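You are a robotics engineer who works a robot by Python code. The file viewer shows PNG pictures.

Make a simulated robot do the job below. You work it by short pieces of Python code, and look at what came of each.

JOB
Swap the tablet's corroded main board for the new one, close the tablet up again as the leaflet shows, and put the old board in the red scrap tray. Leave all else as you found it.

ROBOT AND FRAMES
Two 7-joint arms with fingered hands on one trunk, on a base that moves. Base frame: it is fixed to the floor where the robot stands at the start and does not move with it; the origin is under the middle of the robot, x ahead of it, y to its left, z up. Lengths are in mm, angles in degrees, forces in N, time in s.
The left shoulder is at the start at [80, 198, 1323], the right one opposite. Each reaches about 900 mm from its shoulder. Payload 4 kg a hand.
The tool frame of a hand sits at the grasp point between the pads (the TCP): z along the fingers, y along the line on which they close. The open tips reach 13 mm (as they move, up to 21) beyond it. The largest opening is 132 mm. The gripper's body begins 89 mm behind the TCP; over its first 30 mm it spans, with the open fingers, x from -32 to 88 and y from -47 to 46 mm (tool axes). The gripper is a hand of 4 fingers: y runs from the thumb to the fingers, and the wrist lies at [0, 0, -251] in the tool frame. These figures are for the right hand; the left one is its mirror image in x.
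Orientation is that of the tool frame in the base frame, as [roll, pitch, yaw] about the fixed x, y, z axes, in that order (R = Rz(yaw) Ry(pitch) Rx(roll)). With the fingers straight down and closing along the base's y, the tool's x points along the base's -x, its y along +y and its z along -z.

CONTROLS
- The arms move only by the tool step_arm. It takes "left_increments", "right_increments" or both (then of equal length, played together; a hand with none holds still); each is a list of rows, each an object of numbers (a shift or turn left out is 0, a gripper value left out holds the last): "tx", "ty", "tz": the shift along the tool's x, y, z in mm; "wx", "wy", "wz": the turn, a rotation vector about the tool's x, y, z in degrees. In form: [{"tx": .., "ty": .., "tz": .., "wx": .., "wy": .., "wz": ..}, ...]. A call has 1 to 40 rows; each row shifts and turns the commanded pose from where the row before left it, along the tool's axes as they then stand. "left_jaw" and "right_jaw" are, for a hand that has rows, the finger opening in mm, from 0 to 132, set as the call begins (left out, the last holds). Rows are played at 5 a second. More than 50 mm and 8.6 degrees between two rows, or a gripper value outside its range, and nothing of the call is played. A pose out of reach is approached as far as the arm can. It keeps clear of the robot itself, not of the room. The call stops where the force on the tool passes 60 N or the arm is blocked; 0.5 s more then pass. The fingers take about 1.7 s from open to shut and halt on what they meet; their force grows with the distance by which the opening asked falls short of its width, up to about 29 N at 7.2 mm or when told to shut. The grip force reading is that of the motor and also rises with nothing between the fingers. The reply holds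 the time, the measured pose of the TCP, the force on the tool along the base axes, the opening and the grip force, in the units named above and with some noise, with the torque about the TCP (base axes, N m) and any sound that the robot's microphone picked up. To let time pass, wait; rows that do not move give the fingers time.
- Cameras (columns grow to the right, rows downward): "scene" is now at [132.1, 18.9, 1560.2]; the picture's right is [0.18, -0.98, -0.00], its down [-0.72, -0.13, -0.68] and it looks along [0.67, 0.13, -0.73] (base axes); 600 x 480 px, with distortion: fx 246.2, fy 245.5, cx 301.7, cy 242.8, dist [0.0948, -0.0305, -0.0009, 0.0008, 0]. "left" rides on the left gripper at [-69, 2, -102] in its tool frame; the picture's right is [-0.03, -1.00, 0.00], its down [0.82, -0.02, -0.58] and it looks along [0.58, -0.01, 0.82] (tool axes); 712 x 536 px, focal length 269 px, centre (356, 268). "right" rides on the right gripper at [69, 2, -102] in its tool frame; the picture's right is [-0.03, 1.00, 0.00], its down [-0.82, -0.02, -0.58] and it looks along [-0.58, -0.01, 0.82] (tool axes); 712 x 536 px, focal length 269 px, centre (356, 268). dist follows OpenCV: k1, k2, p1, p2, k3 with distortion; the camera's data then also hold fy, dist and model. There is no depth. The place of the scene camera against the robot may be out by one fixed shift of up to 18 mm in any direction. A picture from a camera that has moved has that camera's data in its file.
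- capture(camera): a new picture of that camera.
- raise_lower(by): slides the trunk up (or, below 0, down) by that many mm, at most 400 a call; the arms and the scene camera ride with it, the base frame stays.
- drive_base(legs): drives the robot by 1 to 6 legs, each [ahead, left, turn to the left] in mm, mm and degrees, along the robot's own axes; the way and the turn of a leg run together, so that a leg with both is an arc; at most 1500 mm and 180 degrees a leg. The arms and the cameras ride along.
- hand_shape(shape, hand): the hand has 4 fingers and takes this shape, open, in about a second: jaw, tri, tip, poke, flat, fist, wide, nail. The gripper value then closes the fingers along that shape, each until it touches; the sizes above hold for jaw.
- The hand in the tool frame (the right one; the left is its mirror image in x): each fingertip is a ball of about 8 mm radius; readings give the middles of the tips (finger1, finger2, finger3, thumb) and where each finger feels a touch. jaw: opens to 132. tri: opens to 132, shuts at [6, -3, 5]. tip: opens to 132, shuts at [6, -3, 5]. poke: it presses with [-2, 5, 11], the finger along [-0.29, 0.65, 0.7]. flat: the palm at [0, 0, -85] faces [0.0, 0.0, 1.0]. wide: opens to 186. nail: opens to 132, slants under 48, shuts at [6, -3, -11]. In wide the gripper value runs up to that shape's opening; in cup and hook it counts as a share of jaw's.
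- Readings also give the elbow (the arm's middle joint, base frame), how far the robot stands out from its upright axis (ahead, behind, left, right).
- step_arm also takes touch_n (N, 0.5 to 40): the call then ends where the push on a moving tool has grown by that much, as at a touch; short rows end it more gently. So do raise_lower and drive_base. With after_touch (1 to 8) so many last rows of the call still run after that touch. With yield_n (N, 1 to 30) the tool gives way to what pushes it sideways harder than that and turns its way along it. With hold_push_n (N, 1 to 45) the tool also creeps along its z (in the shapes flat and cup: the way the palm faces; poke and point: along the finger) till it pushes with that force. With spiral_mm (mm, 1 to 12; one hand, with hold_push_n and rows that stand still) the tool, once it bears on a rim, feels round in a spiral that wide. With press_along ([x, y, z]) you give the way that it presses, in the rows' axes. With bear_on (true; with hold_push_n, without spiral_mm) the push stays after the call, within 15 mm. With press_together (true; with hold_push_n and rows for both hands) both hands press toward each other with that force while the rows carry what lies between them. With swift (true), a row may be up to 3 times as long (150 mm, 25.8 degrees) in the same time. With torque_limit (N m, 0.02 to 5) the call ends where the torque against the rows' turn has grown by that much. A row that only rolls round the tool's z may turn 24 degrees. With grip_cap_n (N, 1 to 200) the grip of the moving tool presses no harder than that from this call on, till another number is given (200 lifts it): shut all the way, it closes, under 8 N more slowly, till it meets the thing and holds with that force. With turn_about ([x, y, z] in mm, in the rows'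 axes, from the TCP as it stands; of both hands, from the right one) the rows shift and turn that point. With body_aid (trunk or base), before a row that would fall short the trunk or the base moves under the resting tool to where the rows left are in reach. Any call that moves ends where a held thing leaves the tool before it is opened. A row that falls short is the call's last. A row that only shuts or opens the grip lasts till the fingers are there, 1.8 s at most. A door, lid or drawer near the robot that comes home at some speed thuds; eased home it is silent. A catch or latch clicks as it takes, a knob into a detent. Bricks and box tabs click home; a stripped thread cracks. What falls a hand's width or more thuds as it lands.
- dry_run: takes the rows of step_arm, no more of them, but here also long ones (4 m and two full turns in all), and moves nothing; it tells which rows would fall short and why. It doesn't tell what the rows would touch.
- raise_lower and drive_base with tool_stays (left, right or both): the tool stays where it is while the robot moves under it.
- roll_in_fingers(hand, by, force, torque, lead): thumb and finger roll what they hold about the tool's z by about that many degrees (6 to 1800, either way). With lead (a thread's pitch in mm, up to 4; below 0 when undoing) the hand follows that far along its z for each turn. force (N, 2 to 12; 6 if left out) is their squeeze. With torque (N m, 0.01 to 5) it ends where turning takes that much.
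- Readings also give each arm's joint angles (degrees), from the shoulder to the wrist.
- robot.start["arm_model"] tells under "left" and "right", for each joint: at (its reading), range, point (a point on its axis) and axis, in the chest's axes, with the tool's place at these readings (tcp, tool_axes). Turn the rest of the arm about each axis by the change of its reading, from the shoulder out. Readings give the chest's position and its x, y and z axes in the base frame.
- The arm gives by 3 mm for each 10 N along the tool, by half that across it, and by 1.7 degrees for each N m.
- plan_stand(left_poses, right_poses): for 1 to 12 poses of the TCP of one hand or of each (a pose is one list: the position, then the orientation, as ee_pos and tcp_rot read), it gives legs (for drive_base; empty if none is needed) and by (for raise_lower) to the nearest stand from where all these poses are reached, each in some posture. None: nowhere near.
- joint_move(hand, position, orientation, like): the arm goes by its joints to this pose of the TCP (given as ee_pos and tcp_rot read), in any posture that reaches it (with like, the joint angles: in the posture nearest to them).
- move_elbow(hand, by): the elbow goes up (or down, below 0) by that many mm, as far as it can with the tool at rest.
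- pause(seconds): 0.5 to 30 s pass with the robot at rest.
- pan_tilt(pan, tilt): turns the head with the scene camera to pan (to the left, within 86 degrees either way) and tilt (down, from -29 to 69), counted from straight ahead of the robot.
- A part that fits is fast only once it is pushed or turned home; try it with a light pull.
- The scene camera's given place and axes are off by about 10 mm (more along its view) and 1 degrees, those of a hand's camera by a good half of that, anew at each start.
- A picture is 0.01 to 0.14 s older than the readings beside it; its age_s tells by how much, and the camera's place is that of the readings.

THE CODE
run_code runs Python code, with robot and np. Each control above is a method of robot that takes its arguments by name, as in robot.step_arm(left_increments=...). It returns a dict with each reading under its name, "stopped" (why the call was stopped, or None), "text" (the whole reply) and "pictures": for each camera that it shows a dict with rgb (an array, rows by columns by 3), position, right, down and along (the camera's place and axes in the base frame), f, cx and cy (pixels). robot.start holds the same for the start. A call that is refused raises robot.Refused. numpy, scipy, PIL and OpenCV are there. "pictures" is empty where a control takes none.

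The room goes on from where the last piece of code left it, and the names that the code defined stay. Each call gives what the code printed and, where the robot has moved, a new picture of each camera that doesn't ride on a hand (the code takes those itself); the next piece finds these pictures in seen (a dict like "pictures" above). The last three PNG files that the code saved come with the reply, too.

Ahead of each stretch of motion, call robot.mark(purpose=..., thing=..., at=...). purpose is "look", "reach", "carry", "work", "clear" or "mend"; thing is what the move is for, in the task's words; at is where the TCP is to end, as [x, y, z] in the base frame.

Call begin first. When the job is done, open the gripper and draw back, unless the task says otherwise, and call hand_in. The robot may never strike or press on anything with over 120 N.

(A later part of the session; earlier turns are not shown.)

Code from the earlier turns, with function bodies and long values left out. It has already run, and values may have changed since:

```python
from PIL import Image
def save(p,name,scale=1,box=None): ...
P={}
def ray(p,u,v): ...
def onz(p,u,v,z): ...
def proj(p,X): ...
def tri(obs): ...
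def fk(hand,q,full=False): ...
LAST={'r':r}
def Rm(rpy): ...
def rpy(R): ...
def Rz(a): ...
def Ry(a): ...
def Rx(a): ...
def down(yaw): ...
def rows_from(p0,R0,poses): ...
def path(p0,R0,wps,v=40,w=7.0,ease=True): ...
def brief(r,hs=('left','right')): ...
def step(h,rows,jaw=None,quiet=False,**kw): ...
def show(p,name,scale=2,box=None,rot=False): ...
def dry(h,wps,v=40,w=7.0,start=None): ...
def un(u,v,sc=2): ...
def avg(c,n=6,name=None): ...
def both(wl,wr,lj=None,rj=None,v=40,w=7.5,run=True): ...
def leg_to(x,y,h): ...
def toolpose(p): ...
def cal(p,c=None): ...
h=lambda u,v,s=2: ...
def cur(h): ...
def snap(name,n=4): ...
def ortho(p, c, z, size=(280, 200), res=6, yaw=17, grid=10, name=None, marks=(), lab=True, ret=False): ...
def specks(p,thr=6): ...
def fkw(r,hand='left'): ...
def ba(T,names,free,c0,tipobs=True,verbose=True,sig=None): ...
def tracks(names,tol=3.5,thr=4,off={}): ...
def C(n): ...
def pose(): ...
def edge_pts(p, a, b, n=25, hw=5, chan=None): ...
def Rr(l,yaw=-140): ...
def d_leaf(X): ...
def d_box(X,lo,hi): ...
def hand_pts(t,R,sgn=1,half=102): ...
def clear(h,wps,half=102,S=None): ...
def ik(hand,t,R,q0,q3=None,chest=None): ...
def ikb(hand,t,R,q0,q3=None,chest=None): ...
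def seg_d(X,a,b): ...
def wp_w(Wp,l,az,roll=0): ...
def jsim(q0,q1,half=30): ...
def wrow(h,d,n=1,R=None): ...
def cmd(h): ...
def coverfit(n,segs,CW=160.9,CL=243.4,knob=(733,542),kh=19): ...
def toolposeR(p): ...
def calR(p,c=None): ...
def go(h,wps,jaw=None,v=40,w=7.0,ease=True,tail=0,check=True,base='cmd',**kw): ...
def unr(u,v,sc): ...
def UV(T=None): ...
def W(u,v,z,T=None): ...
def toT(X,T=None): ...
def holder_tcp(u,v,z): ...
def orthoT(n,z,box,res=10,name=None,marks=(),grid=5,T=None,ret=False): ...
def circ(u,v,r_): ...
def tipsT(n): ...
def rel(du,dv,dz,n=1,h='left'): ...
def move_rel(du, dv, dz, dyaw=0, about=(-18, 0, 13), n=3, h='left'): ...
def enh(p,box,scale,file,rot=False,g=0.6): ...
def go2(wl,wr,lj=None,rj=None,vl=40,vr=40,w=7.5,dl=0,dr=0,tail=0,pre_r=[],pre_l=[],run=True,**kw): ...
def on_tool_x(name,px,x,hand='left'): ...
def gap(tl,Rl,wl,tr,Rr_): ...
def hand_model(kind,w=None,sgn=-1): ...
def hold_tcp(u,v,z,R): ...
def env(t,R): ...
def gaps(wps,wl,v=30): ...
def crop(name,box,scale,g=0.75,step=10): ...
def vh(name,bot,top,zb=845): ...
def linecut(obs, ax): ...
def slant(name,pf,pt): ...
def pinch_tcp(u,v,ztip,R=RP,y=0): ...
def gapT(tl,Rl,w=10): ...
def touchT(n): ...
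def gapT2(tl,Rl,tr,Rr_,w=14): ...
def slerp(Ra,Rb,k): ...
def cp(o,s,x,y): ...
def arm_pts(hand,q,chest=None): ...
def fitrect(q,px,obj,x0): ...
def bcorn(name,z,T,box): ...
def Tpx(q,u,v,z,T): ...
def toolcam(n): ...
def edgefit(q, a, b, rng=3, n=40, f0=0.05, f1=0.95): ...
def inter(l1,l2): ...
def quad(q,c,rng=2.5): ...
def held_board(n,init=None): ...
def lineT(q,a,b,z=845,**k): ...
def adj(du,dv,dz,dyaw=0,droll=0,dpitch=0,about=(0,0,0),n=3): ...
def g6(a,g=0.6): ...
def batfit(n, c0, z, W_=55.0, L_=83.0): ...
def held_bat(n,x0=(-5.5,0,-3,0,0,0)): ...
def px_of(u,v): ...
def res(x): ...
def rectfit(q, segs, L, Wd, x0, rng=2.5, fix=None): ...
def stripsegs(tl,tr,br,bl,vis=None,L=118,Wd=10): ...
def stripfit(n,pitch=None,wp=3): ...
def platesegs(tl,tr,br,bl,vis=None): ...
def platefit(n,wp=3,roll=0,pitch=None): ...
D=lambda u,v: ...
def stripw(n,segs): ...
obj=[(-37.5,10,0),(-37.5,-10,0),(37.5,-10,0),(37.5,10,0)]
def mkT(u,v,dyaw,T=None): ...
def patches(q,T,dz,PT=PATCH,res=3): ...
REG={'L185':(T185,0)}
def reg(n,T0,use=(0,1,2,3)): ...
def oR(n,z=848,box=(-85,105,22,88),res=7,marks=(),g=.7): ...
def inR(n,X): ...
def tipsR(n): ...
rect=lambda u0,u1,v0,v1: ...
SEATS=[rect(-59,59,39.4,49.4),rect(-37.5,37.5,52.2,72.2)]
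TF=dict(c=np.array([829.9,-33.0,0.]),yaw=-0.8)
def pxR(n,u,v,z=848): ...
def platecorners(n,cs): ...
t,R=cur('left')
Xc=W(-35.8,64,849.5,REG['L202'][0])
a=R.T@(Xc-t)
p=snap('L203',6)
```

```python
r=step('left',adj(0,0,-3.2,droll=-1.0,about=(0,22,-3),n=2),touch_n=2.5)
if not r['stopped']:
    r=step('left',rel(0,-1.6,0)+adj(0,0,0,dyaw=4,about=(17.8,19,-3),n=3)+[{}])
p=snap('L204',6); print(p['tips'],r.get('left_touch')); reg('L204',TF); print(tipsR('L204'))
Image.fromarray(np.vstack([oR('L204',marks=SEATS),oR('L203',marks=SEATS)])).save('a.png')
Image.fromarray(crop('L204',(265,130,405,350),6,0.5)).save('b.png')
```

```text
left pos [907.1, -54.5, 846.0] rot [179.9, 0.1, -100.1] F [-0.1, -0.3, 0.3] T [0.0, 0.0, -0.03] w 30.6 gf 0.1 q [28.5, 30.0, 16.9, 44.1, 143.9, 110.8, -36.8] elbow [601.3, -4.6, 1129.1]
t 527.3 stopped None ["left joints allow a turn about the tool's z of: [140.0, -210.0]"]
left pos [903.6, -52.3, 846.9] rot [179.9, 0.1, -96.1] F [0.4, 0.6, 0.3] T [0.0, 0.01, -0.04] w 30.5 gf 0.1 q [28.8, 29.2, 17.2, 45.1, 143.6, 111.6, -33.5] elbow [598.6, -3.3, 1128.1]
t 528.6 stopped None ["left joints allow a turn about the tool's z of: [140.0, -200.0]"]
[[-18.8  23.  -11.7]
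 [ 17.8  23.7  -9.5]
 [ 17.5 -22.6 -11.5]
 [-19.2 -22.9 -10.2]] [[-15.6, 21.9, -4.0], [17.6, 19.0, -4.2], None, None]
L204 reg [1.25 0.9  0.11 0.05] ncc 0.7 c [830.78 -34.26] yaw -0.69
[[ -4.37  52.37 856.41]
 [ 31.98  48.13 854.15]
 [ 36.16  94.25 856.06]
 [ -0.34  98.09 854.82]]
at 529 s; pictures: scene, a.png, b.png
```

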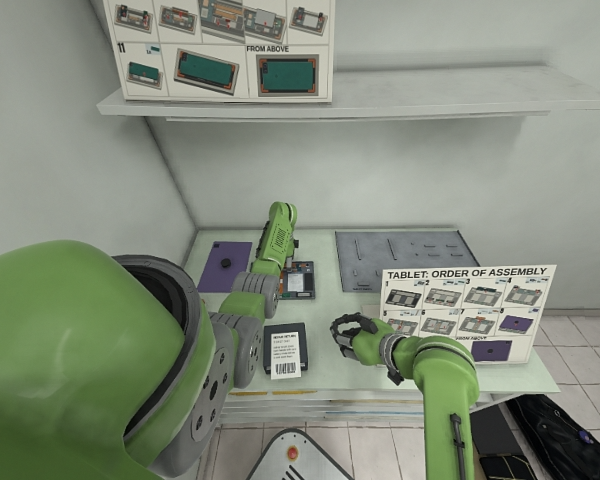

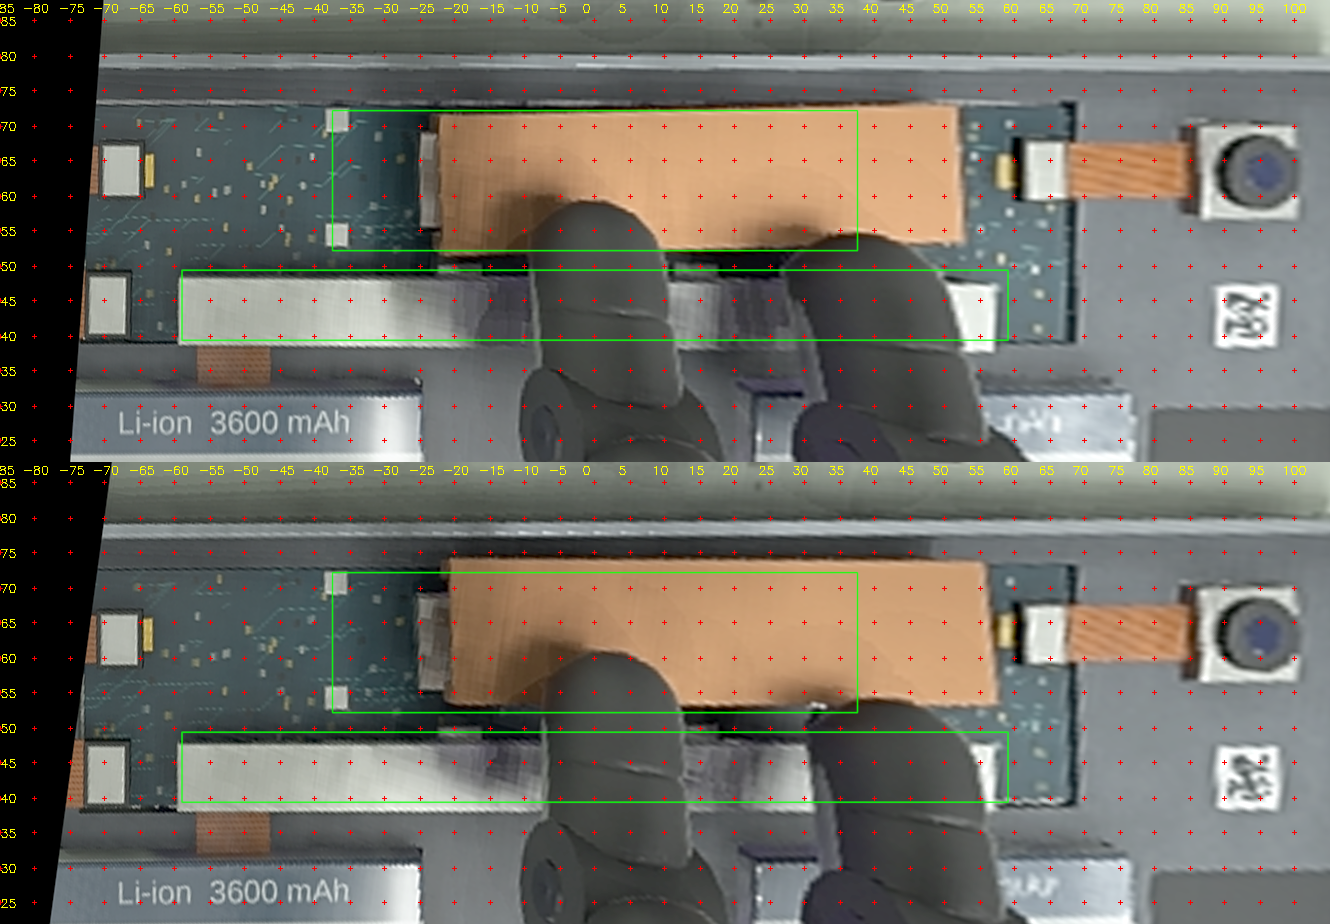

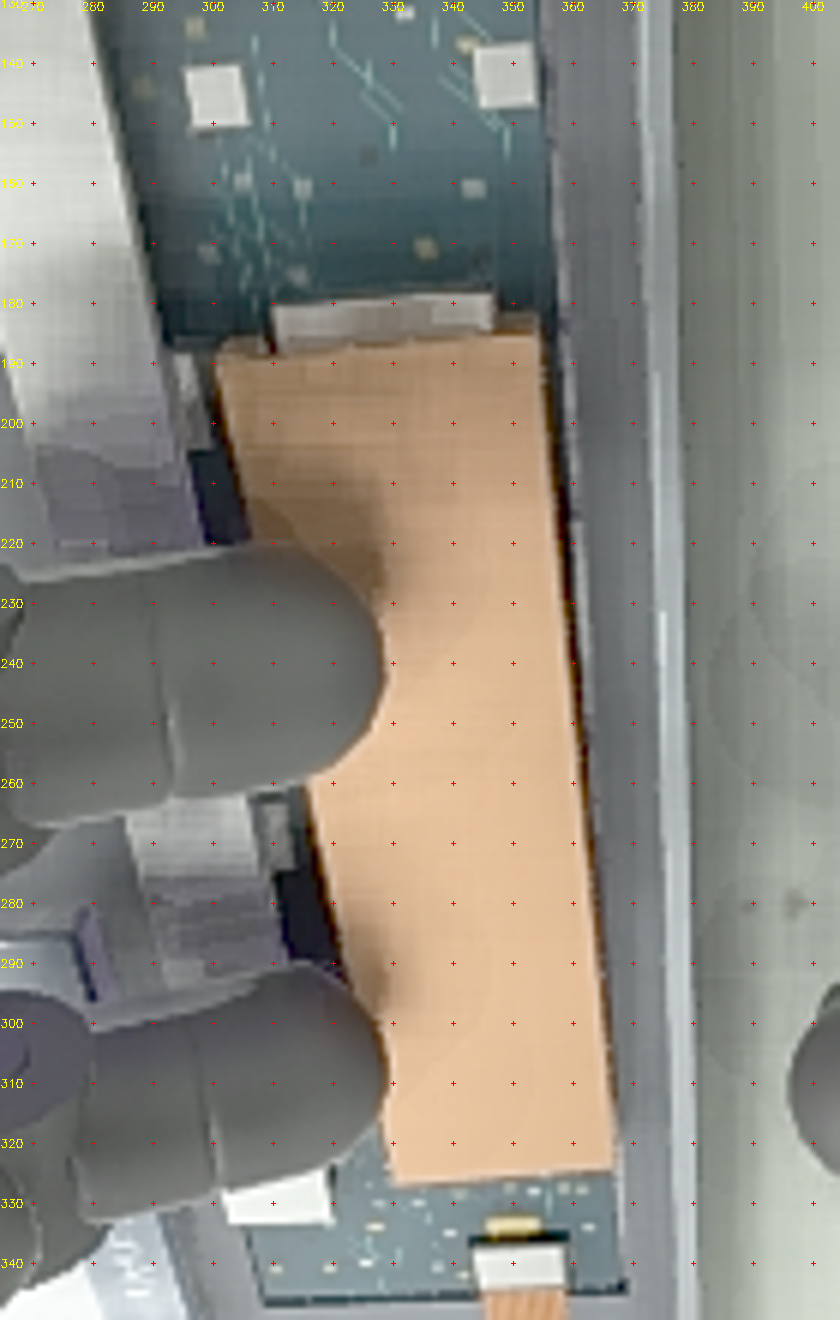

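```python
r=step('left',adj(0,-0.3,0,dyaw=5,about=(17.8,19,-3),n=4)+[{}])
p=snap('L205',6); print(p['tips'],r.get('left_touch')); reg('L205',TF); print(tipsR('L205'))
Image.fromarray(np.vstack([oR('L205',marks=SEATS),oR('L204',marks=SEATS)])).save('a.png')
Image.fromarray(crop('L205',(265,130,405,350),6,0.5)).save('b.png')
```

```text
left pos [900.2, -51.5, 846.8] rot [-180.0, 0.0, -91.2] F [0.8, -0.5, 0.5] T [0.01, -0.03, 0.03] w 30.6 gf 0.0 q [28.9, 28.2, 17.4, 46.4, 143.4, 112.1, -28.8] elbow [598.6, -2.5, 1126.4]
t 529.7 stopped None ["left joints allow a turn about the tool's z of: [150.0, -200.0]"]
[[-18.4  23.5 -12.1]
 [ 17.5  22.9 -11.1]
 [ 17.5 -22.6 -11.5]
 [-19.2 -22.9 -10.2]] None
L205 reg [1.8  0.86 0.14 1.57] ncc 0.77 c [830.74 -34.81] yaw -0.66
[[ -2.66  47.35 856.25]
 [ 33.24  47.6  855.24]
 [ 33.69  93.09 855.58]
 [ -3.01  93.75 854.29]]
at 530 s; pictures: scene, a.png, b.png
```

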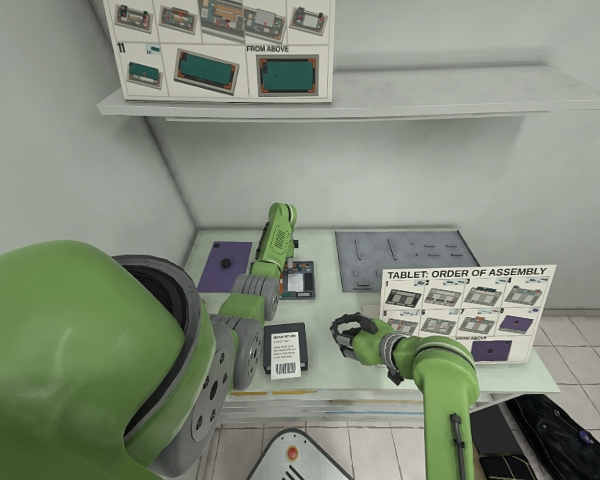

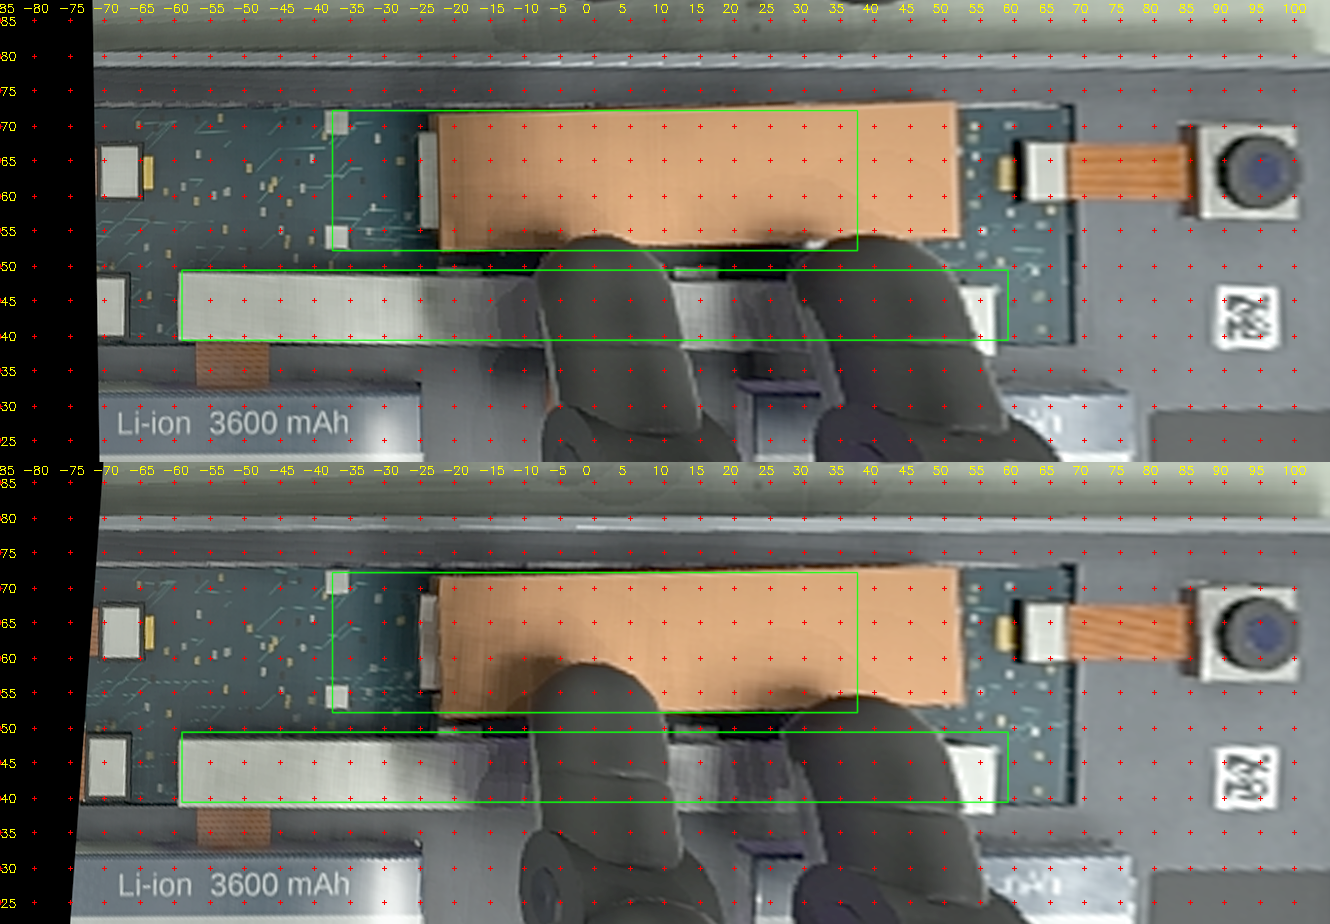

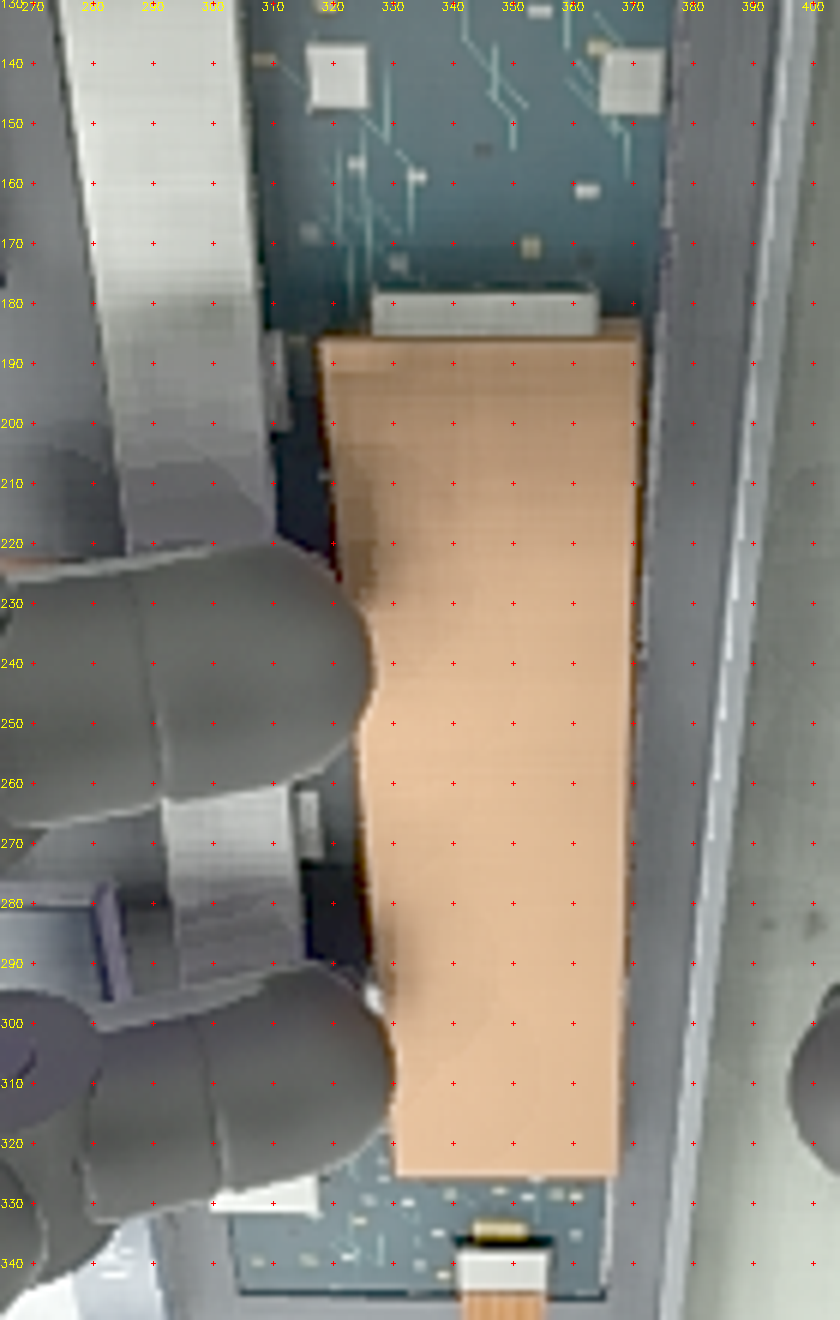

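```python
Image.fromarray(crop('L116',(320,205,420,355),9,0.7)).save('a.png')
Image.fromarray(crop('L202',(330,240,400,340),12,0.6)).save('b.png')
print([k for k in P if k.startswith('R')])
```

```text
['R1', 'R2', 'R3', 'R4', 'R5', 'R6', 'R7', 'R8', 'R9', 'R10', 'R11', 'R12', 'R13', 'R14', 'R15', 'R16', 'R17', 'R18', 'R19', 'R20', 'R21', 'R22', 'R23', 'R24', 'R25', 'R26', 'R27', 'R28', 'R29', 'R30', 'R31', 'R33', 'R36', 'R39', 'R40', 'R41', 'R49', 'R52', 'R53', 'R54', 'R65', 'R66', 'R93', 'R94', 'R101', 'R102', 'R104', 'R111']
at 530 s; pictures: a.png, b.png
```

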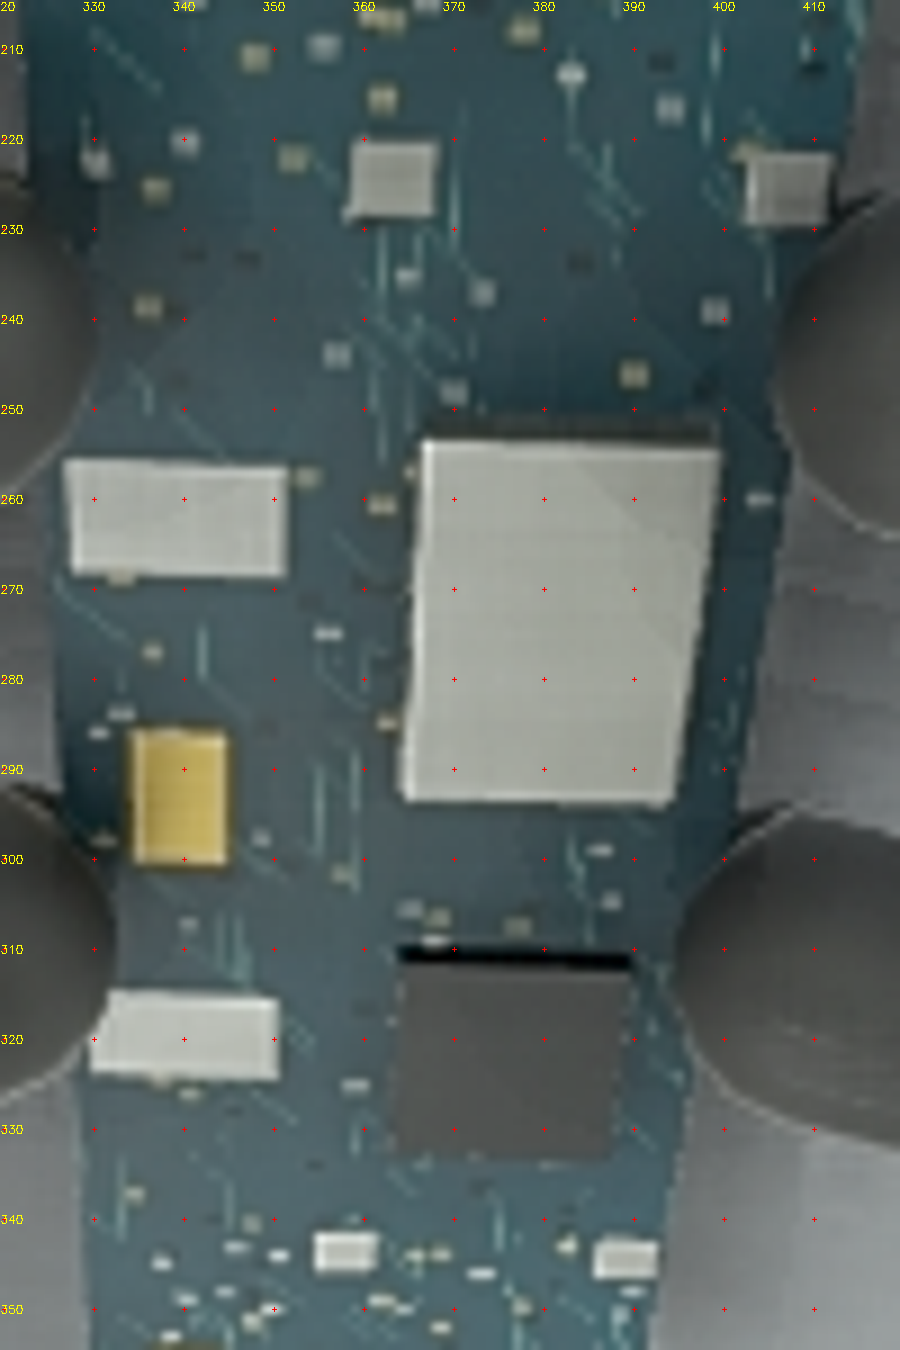

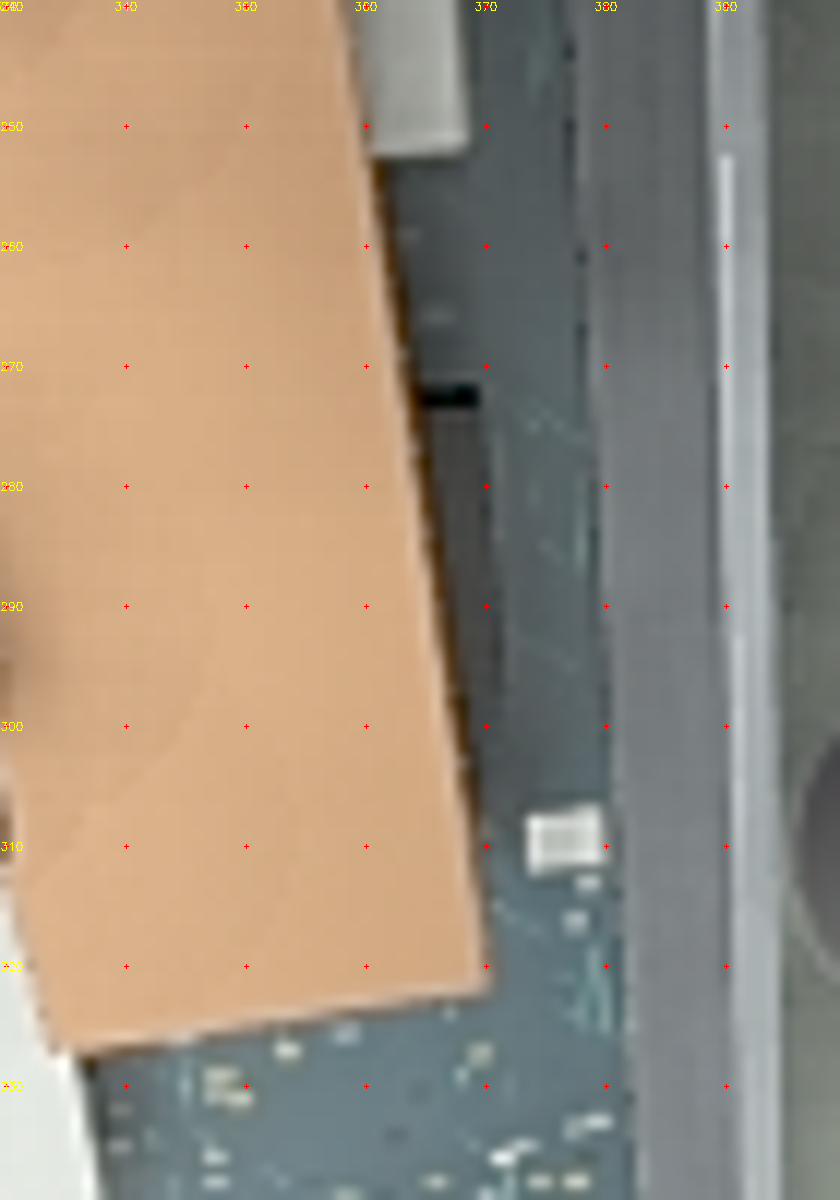

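```python
TF=dict(c=np.array([830.6,-33.9,0.]),yaw=-0.72)
robot.mark(purpose='mend',thing='grey strip',at=W(0,50,861).round(0).tolist())
r=step('left',rel(0,-1.5,1.6)+rel(0,-2,6))
p=snap('L206',4); reg('L206',TF)
Image.fromarray(np.vstack([oR('L206',marks=SEATS),oR('L205',marks=SEATS)])).save('a.png')
```

```text
left pos [898.4, -51.8, 853.2] rot [-179.9, 0.0, -91.2] F [-0.1, -0.7, 0.6] T [0.02, -0.04, 0.01] w 30.5 gf 0.0 q [28.8, 26.7, 19.2, 47.8, 142.1, 114.5, -30.0] elbow [588.1, -2.9, 1125.5]
t 530.6 stopped None ["left joints allow a turn about the tool's z of: [150.0, -200.0]"]
L206 reg [ 0.47  0.13 -0.02  2.86] ncc 0.8 c [830.72 -34.37] yaw -0.74
at 531 s; pictures: scene, a.png
```

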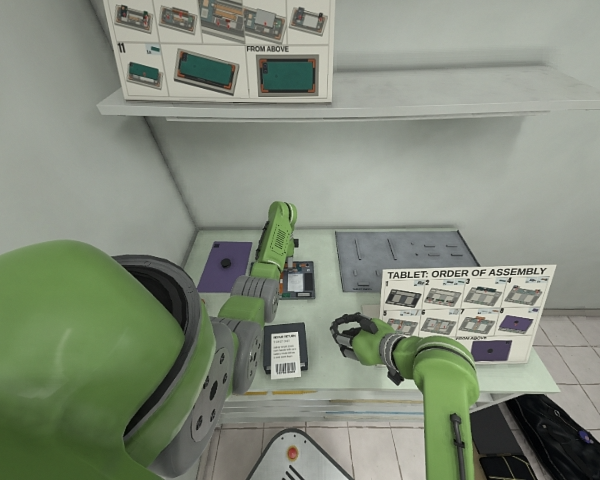

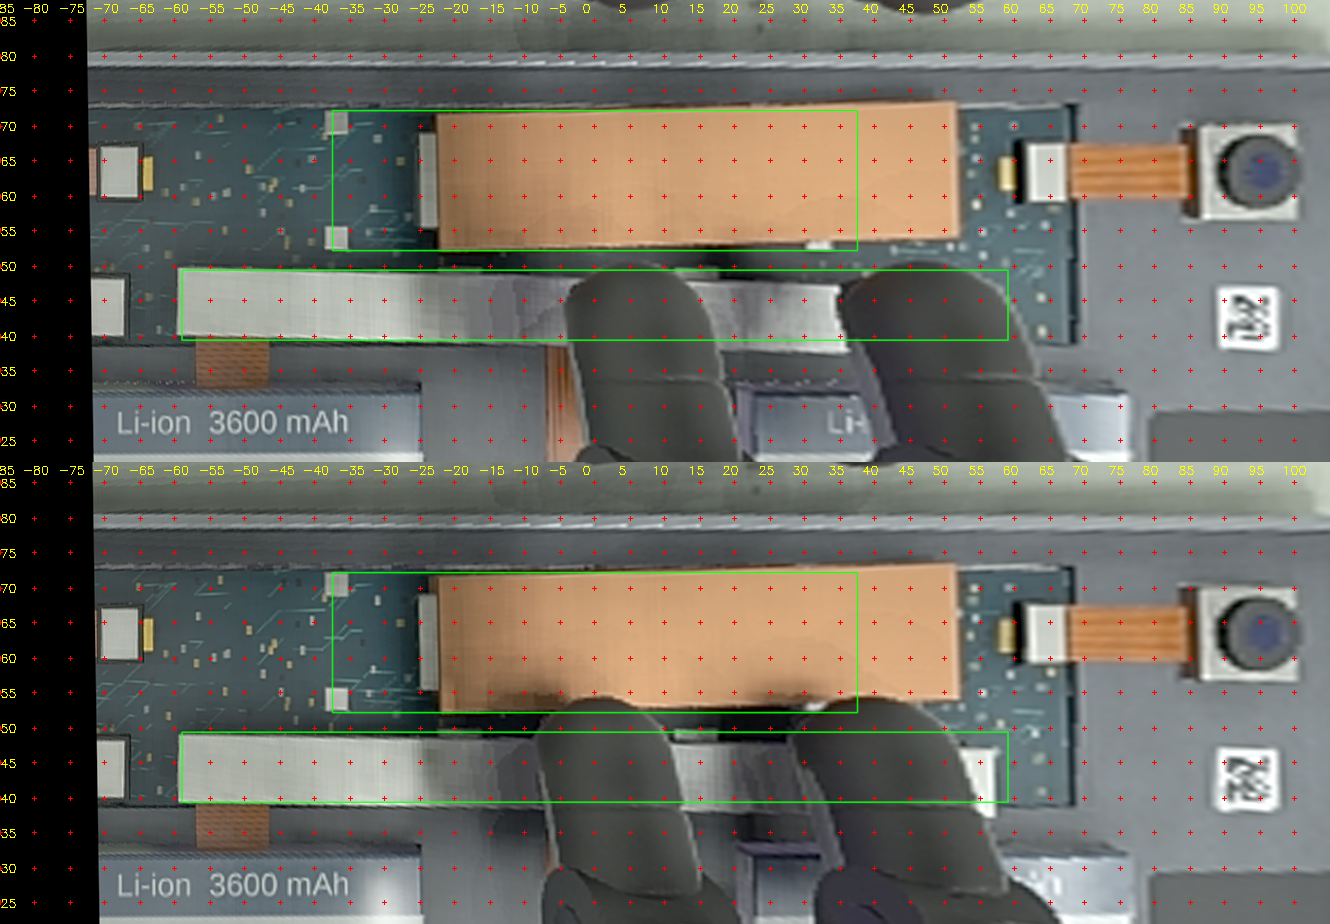

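```python
r=go('left',[(W(2,53,881),Rm([180,0,-90.8]))],v=20)
r=robot.hand_shape(shape='jaw',hand='left'); LAST['r']=r
Rt=Rm([189,0,-90.8]); 
tgt=W(0,43.6,0)-Rt@np.array([0,7.5,5]); tgt[2]=869.5
p0=cmd('left'); R0=cur('left')[1]
rows=[{}]*3+rows_from(p0,R0,[(p0+(tgt-p0)*k,slerp(R0,Rt,k)) for k in (0.08,0.25,0.5,0.75,0.93,1)])+[{}]*2
r=step('left',rows,jaw=0,grip_cap_n=6)
p=snap('L207',4); print(p['tips']); reg('L207',TF); print(tipsR('L207')); show(p,'b.png',2)
Image.fromarray(np.vstack([oR('L207',marks=SEATS)])).save('a.png')
```

```text
left pos [884.6, -35.6, 880.6] rot [-180.0, -0.1, -90.8] F [0.6, -0.2, -0.4] T [-0.02, -0.01, 0.03] w 30.5 gf 0.1 q [30.2, 20.5, 26.3, 52.8, 137.1, 123.6, -36.1] elbow [577.9, 1.8, 1119.2]
t 531.8 stopped None ["left joints allow a turn about the tool's z of: [140.0, -210.0]"]
left pos [880.5, -35.4, 870.7] rot [-171.1, 0.0, -90.8] F [-0.4, 0.4, 0.2] T [0.0, 0.02, -0.01] w 0.2 gf 5.8 q [29.6, 11.2, 27.2, 64.1, 140.9, 114.5, -30.6] elbow [537.8, 7.3, 1090.4]
t 539.6 stopped None ["left joints allow a turn about the tool's z of: [140.0, -200.0]"]
[[-18.3   5.8   5.3]
 [ 18.1   3.4   4.8]
 [ 17.3  -7.1   5.5]
 [-18.4  -5.7   5.4]]
L207 reg [-0.28 -0.62  0.02  2.51] ncc 0.83 c [829.98 -33.61] yaw -0.7
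[[-17.34  46.88 862.63]
 [ 19.06  49.19 863.43]
 [ 18.26  59.67 864.36]
 [-17.44  58.26 864.3 ]]
at 540 s; pictures: scene, b.png, a.png
```

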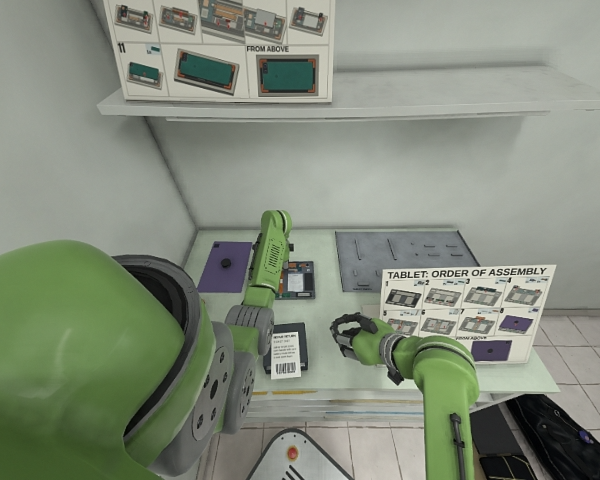

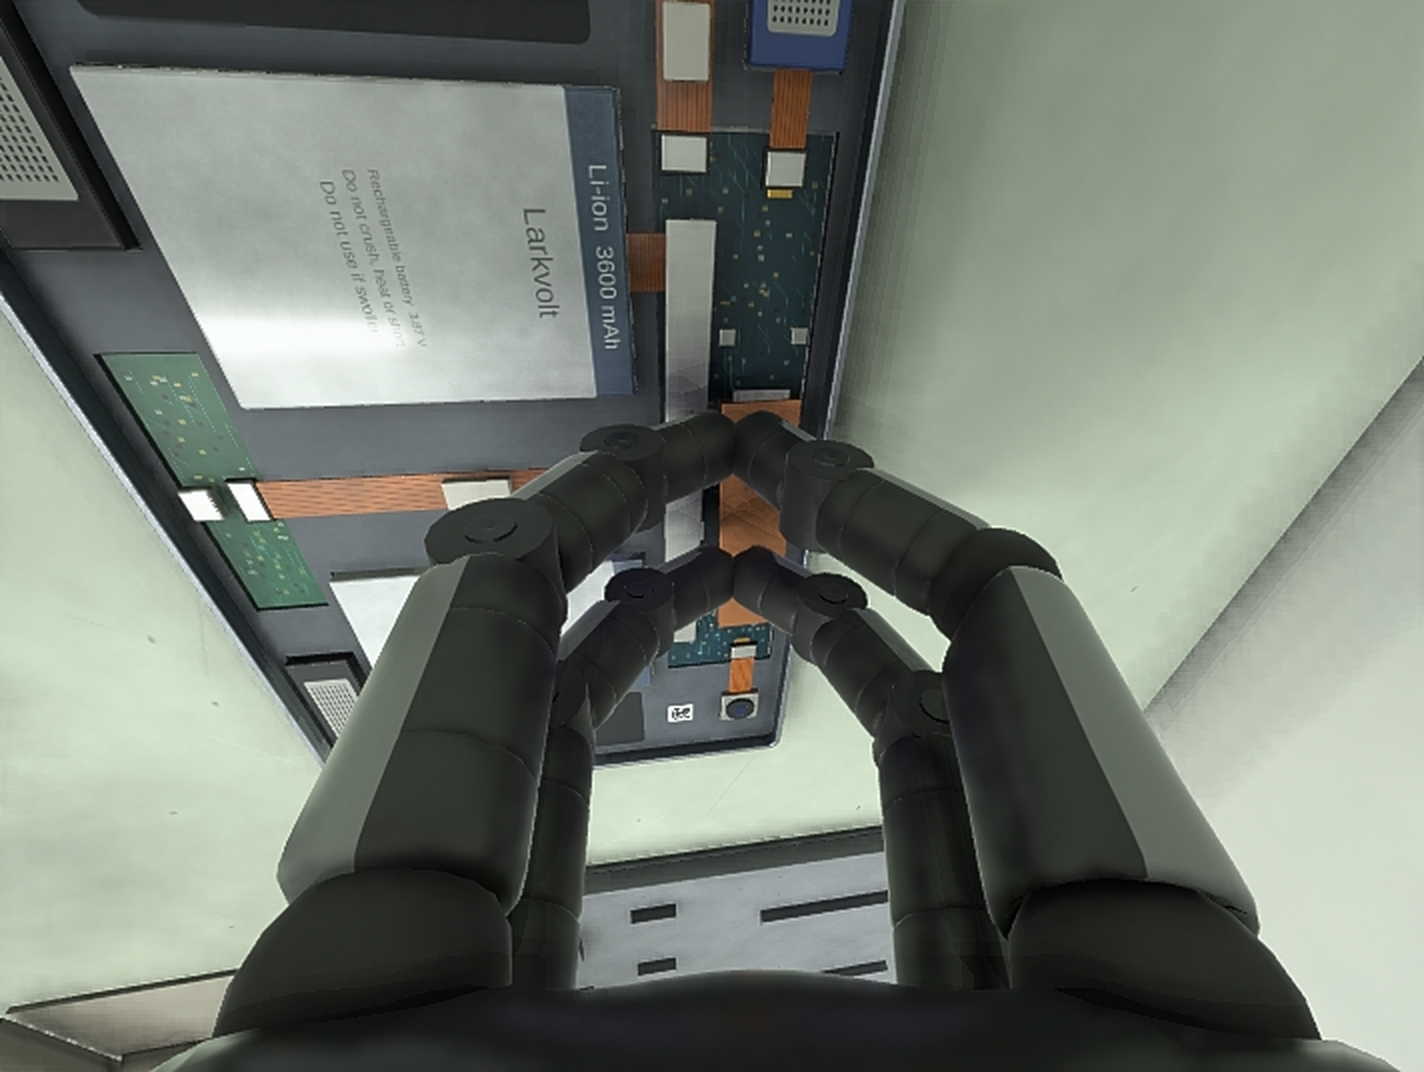

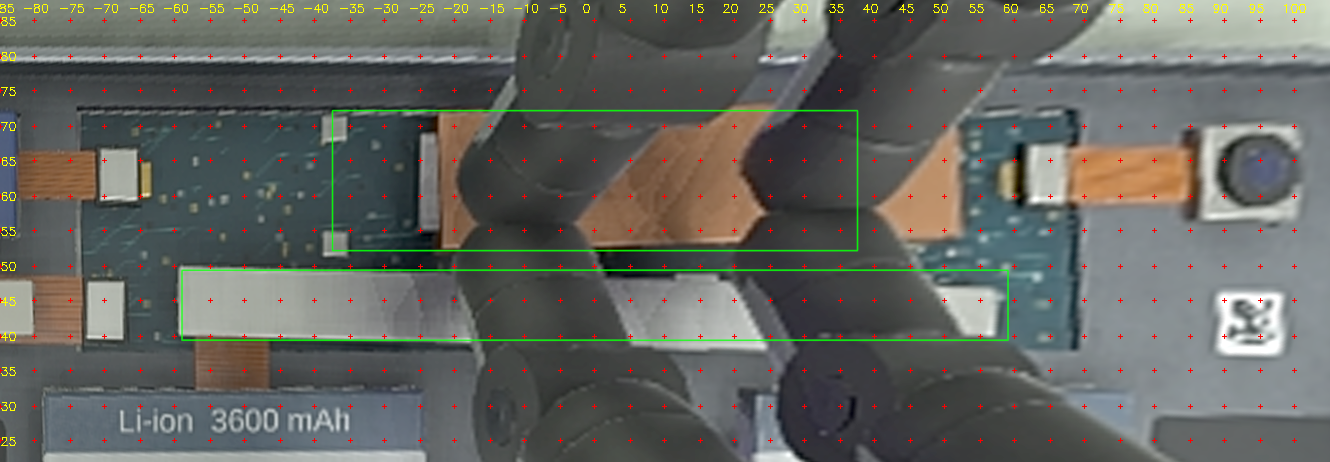

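```python
r=step('left',adj(-0.5,-4.6,-3.5,droll=3.5,about=(0,5,5),n=2))
r=step('left',rel(0,0,-7.5,5),touch_n=1.5)
p=snap('L208',4); print(p['tips'],r.get('left_touch')); reg('L208',TF); print(tipsR('L208'))
Image.fromarray(np.vstack([oR('L208',marks=SEATS)])).save('a.png')
```

```text
left pos [876.3, -36.1, 868.2] rot [-167.7, 0.0, -90.6] F [-0.5, 0.7, 0.6] T [-0.02, -0.03, -0.01] w 0.2 gf 5.7 q [29.4, 7.3, 27.4, 68.6, 142.3, 111.0, -28.5] elbow [520.1, 8.5, 1079.7]
t 540.5 stopped None ["left joints allow a turn about the tool's z of: [150.0, -200.0]"]
left pos [877.6, -34.4, 863.2] rot [-167.8, 0.0, -90.7] F [0.2, -0.6, 0.5] T [0.03, -0.01, -0.03] w 0.2 gf 5.9 q [29.5, 7.7, 26.7, 68.1, 142.8, 109.9, -28.0] elbow [518.5, 10.1, 1077.7]
t 542.0 stopped stopped in row 5 (left hand): the force on the tool changed by as much as was asked; the commanded pose now lies on the row's line, as far along as the tool got ["left joints allow a turn about the tool's z of: [150.0, -200.0]", 'heard: snap', "stopped in row 5 (left hand): the force on the tool changed by as much as was asked; the commanded pose now lies on the row's line, as far along as the tool got"]
[[-18.2   4.9   6.4]
 [ 18.1   3.4   4.8]
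 [ 17.3  -7.1   5.5]
 [-18.3  -5.8   6. ]] None
L208 reg [-1.05 -1.57 -0.06  1.56] ncc 0.83 c [829.04 -32.83] yaw -0.78
[[-17.8   44.75 854.61]
 [ 18.5   45.89 856.42]
 [ 17.7   56.3  857.97]
 [-17.9   55.12 857.28]]
at 542 s; pictures: scene, a.png
```

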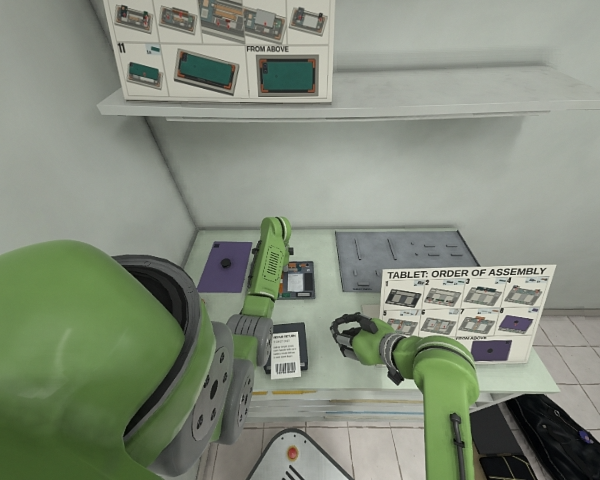

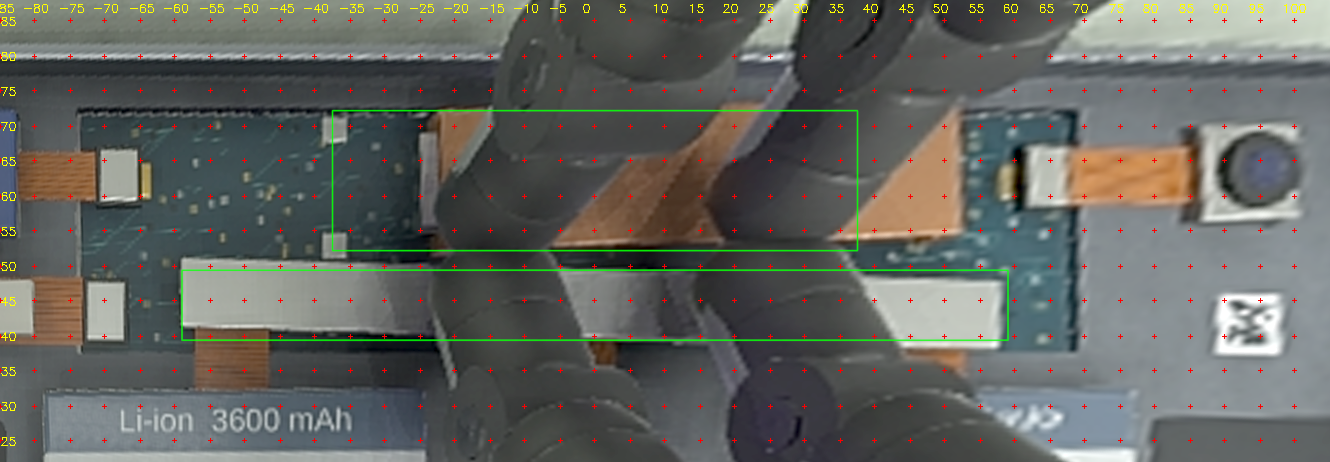

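```python
robot.mark(purpose='mend',thing='copper plate',at=W(0,62,862).round(0).tolist())
r=step('left',rel(0,0,3)+adj(15,12.2,2.2,droll=-12.2,about=(0,-1,5),n=3)+[{}])
p=snap('L209',4); print(p['tips'],r.get('left_touch')); reg('L209',TF); print(tipsR('L209'))
Image.fromarray(np.vstack([oR('L209',marks=SEATS),oR('L209')])).save('a.png')
```

```text
left pos [889.0, -48.9, 868.5] rot [-179.9, 0.2, -90.7] F [0.6, 0.0, 0.6] T [0.02, -0.02, 0.02] w 0.2 gf 6.2 q [28.7, 22.9, 23.4, 50.8, 139.0, 119.7, -32.3] elbow [580.6, -1.5, 1119.4]
t 543.4 stopped None ["left joints allow a turn about the tool's z of: [140.0, -200.0]"]
[[-18.1   6.3   5.9]
 [ 18.1   3.4   4.8]
 [ 17.3  -7.1   5.5]
 [-18.7  -5.6   4.9]] None
L209 reg [-0.16 -0.19  0.05  1.23] ncc 0.79 c [830.42 -33.74] yaw -0.67
[[ -3.44  52.94 860.8 ]
 [ 32.76  55.83 861.73]
 [ 31.96  66.33 861.08]
 [ -4.04  64.84 861.85]]
at 543 s; pictures: scene, a.png
```

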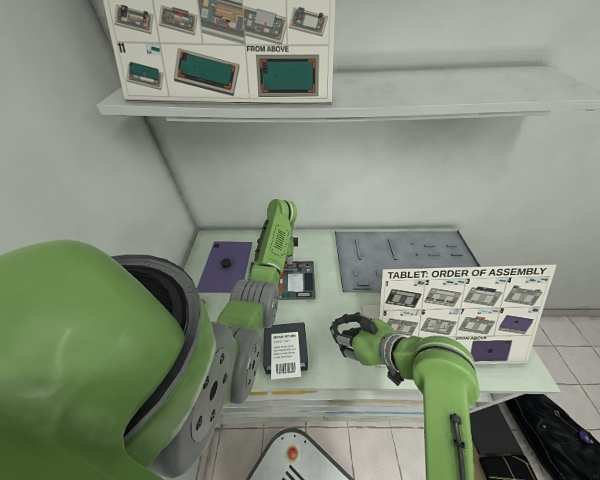

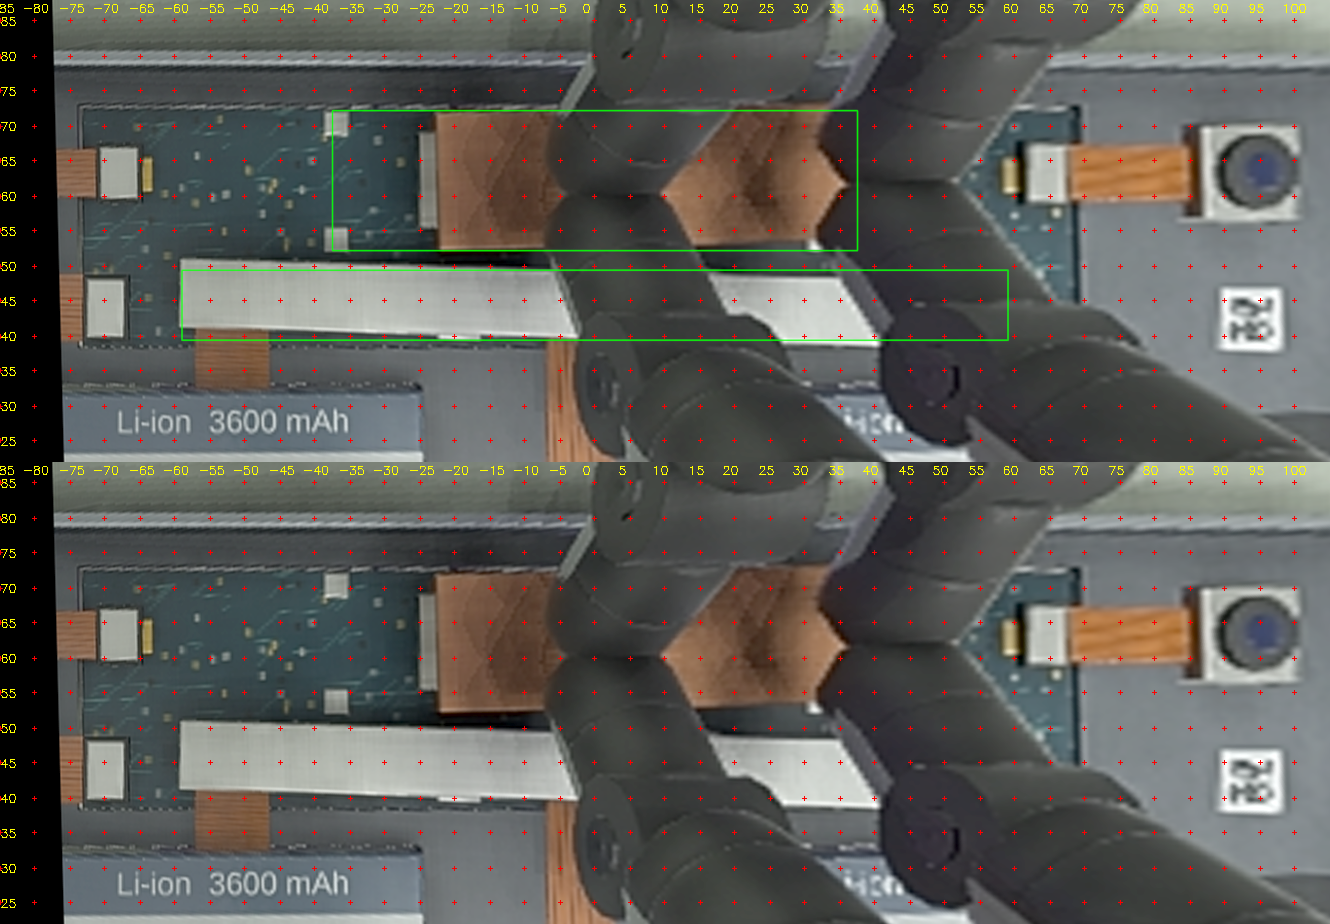

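```python
r=step('left',rel(0.5,2.6,-1.8)+rel(0,0,-4.5,3),touch_n=1.5)
if r['stopped']:
    r=step('left',adj(-9,0,0,dyaw=-1.2,n=4),hold_push_n=2.0)
p=snap('L210',4); print(p['tips'],r.get('left_touch')); reg('L210',TF); print(tipsR('L210'))
Image.fromarray(np.vstack([oR('L210',marks=SEATS),oR('L210')])).save('a.png')
```

```text
left pos [893.4, -50.2, 863.6] rot [-179.9, 0.3, -90.7] F [0.0, 0.5, 0.6] T [0.02, 0.03, 0.01] w 0.2 gf 6.4 q [28.6, 24.4, 21.9, 49.6, 140.1, 117.8, -31.2] elbow [588.3, -0.6, 1121.3]
t 544.9 stopped stopped in row 4 (left hand): the force on the tool changed by as much as was asked; the commanded pose now lies on the row's line, as far along as the tool got ["left joints allow a turn about the tool's z of: [140.0, -200.0]", "stopped in row 4 (left hand): the force on the tool changed by as much as was asked; the commanded pose now lies on the row's line, as far along as the tool got"]
left pos [893.6, -42.9, 862.8] rot [-179.4, 0.3, -91.7] F [-0.7, -0.7, 2.8] T [0.03, 0.02, 0.01] w 0.2 gf 5.9 q [29.5, 23.7, 22.3, 50.2, 140.2, 117.5, -32.8] elbow [583.8, 1.6, 1120.8]
t 546.0 stopped None ["left joints allow a turn about the tool's z of: [140.0, -200.0]"]
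[[-18.1   6.3   5.9]
 [ 18.1   3.4   4.8]
 [ 17.3  -7.1   5.5]
 [-18.7  -6.1   6.7]] None
L210 reg [-0.56 -0.52 -0.03  2.84] ncc 0.83 c [830.09 -33.33] yaw -0.75
[[ -9.63  57.11 855.27]
 [ 26.61  59.45 856.22]
 [ 25.97  69.97 855.63]
 [-10.05  69.52 854.6 ]]
at 546 s; pictures: scene, a.png
```

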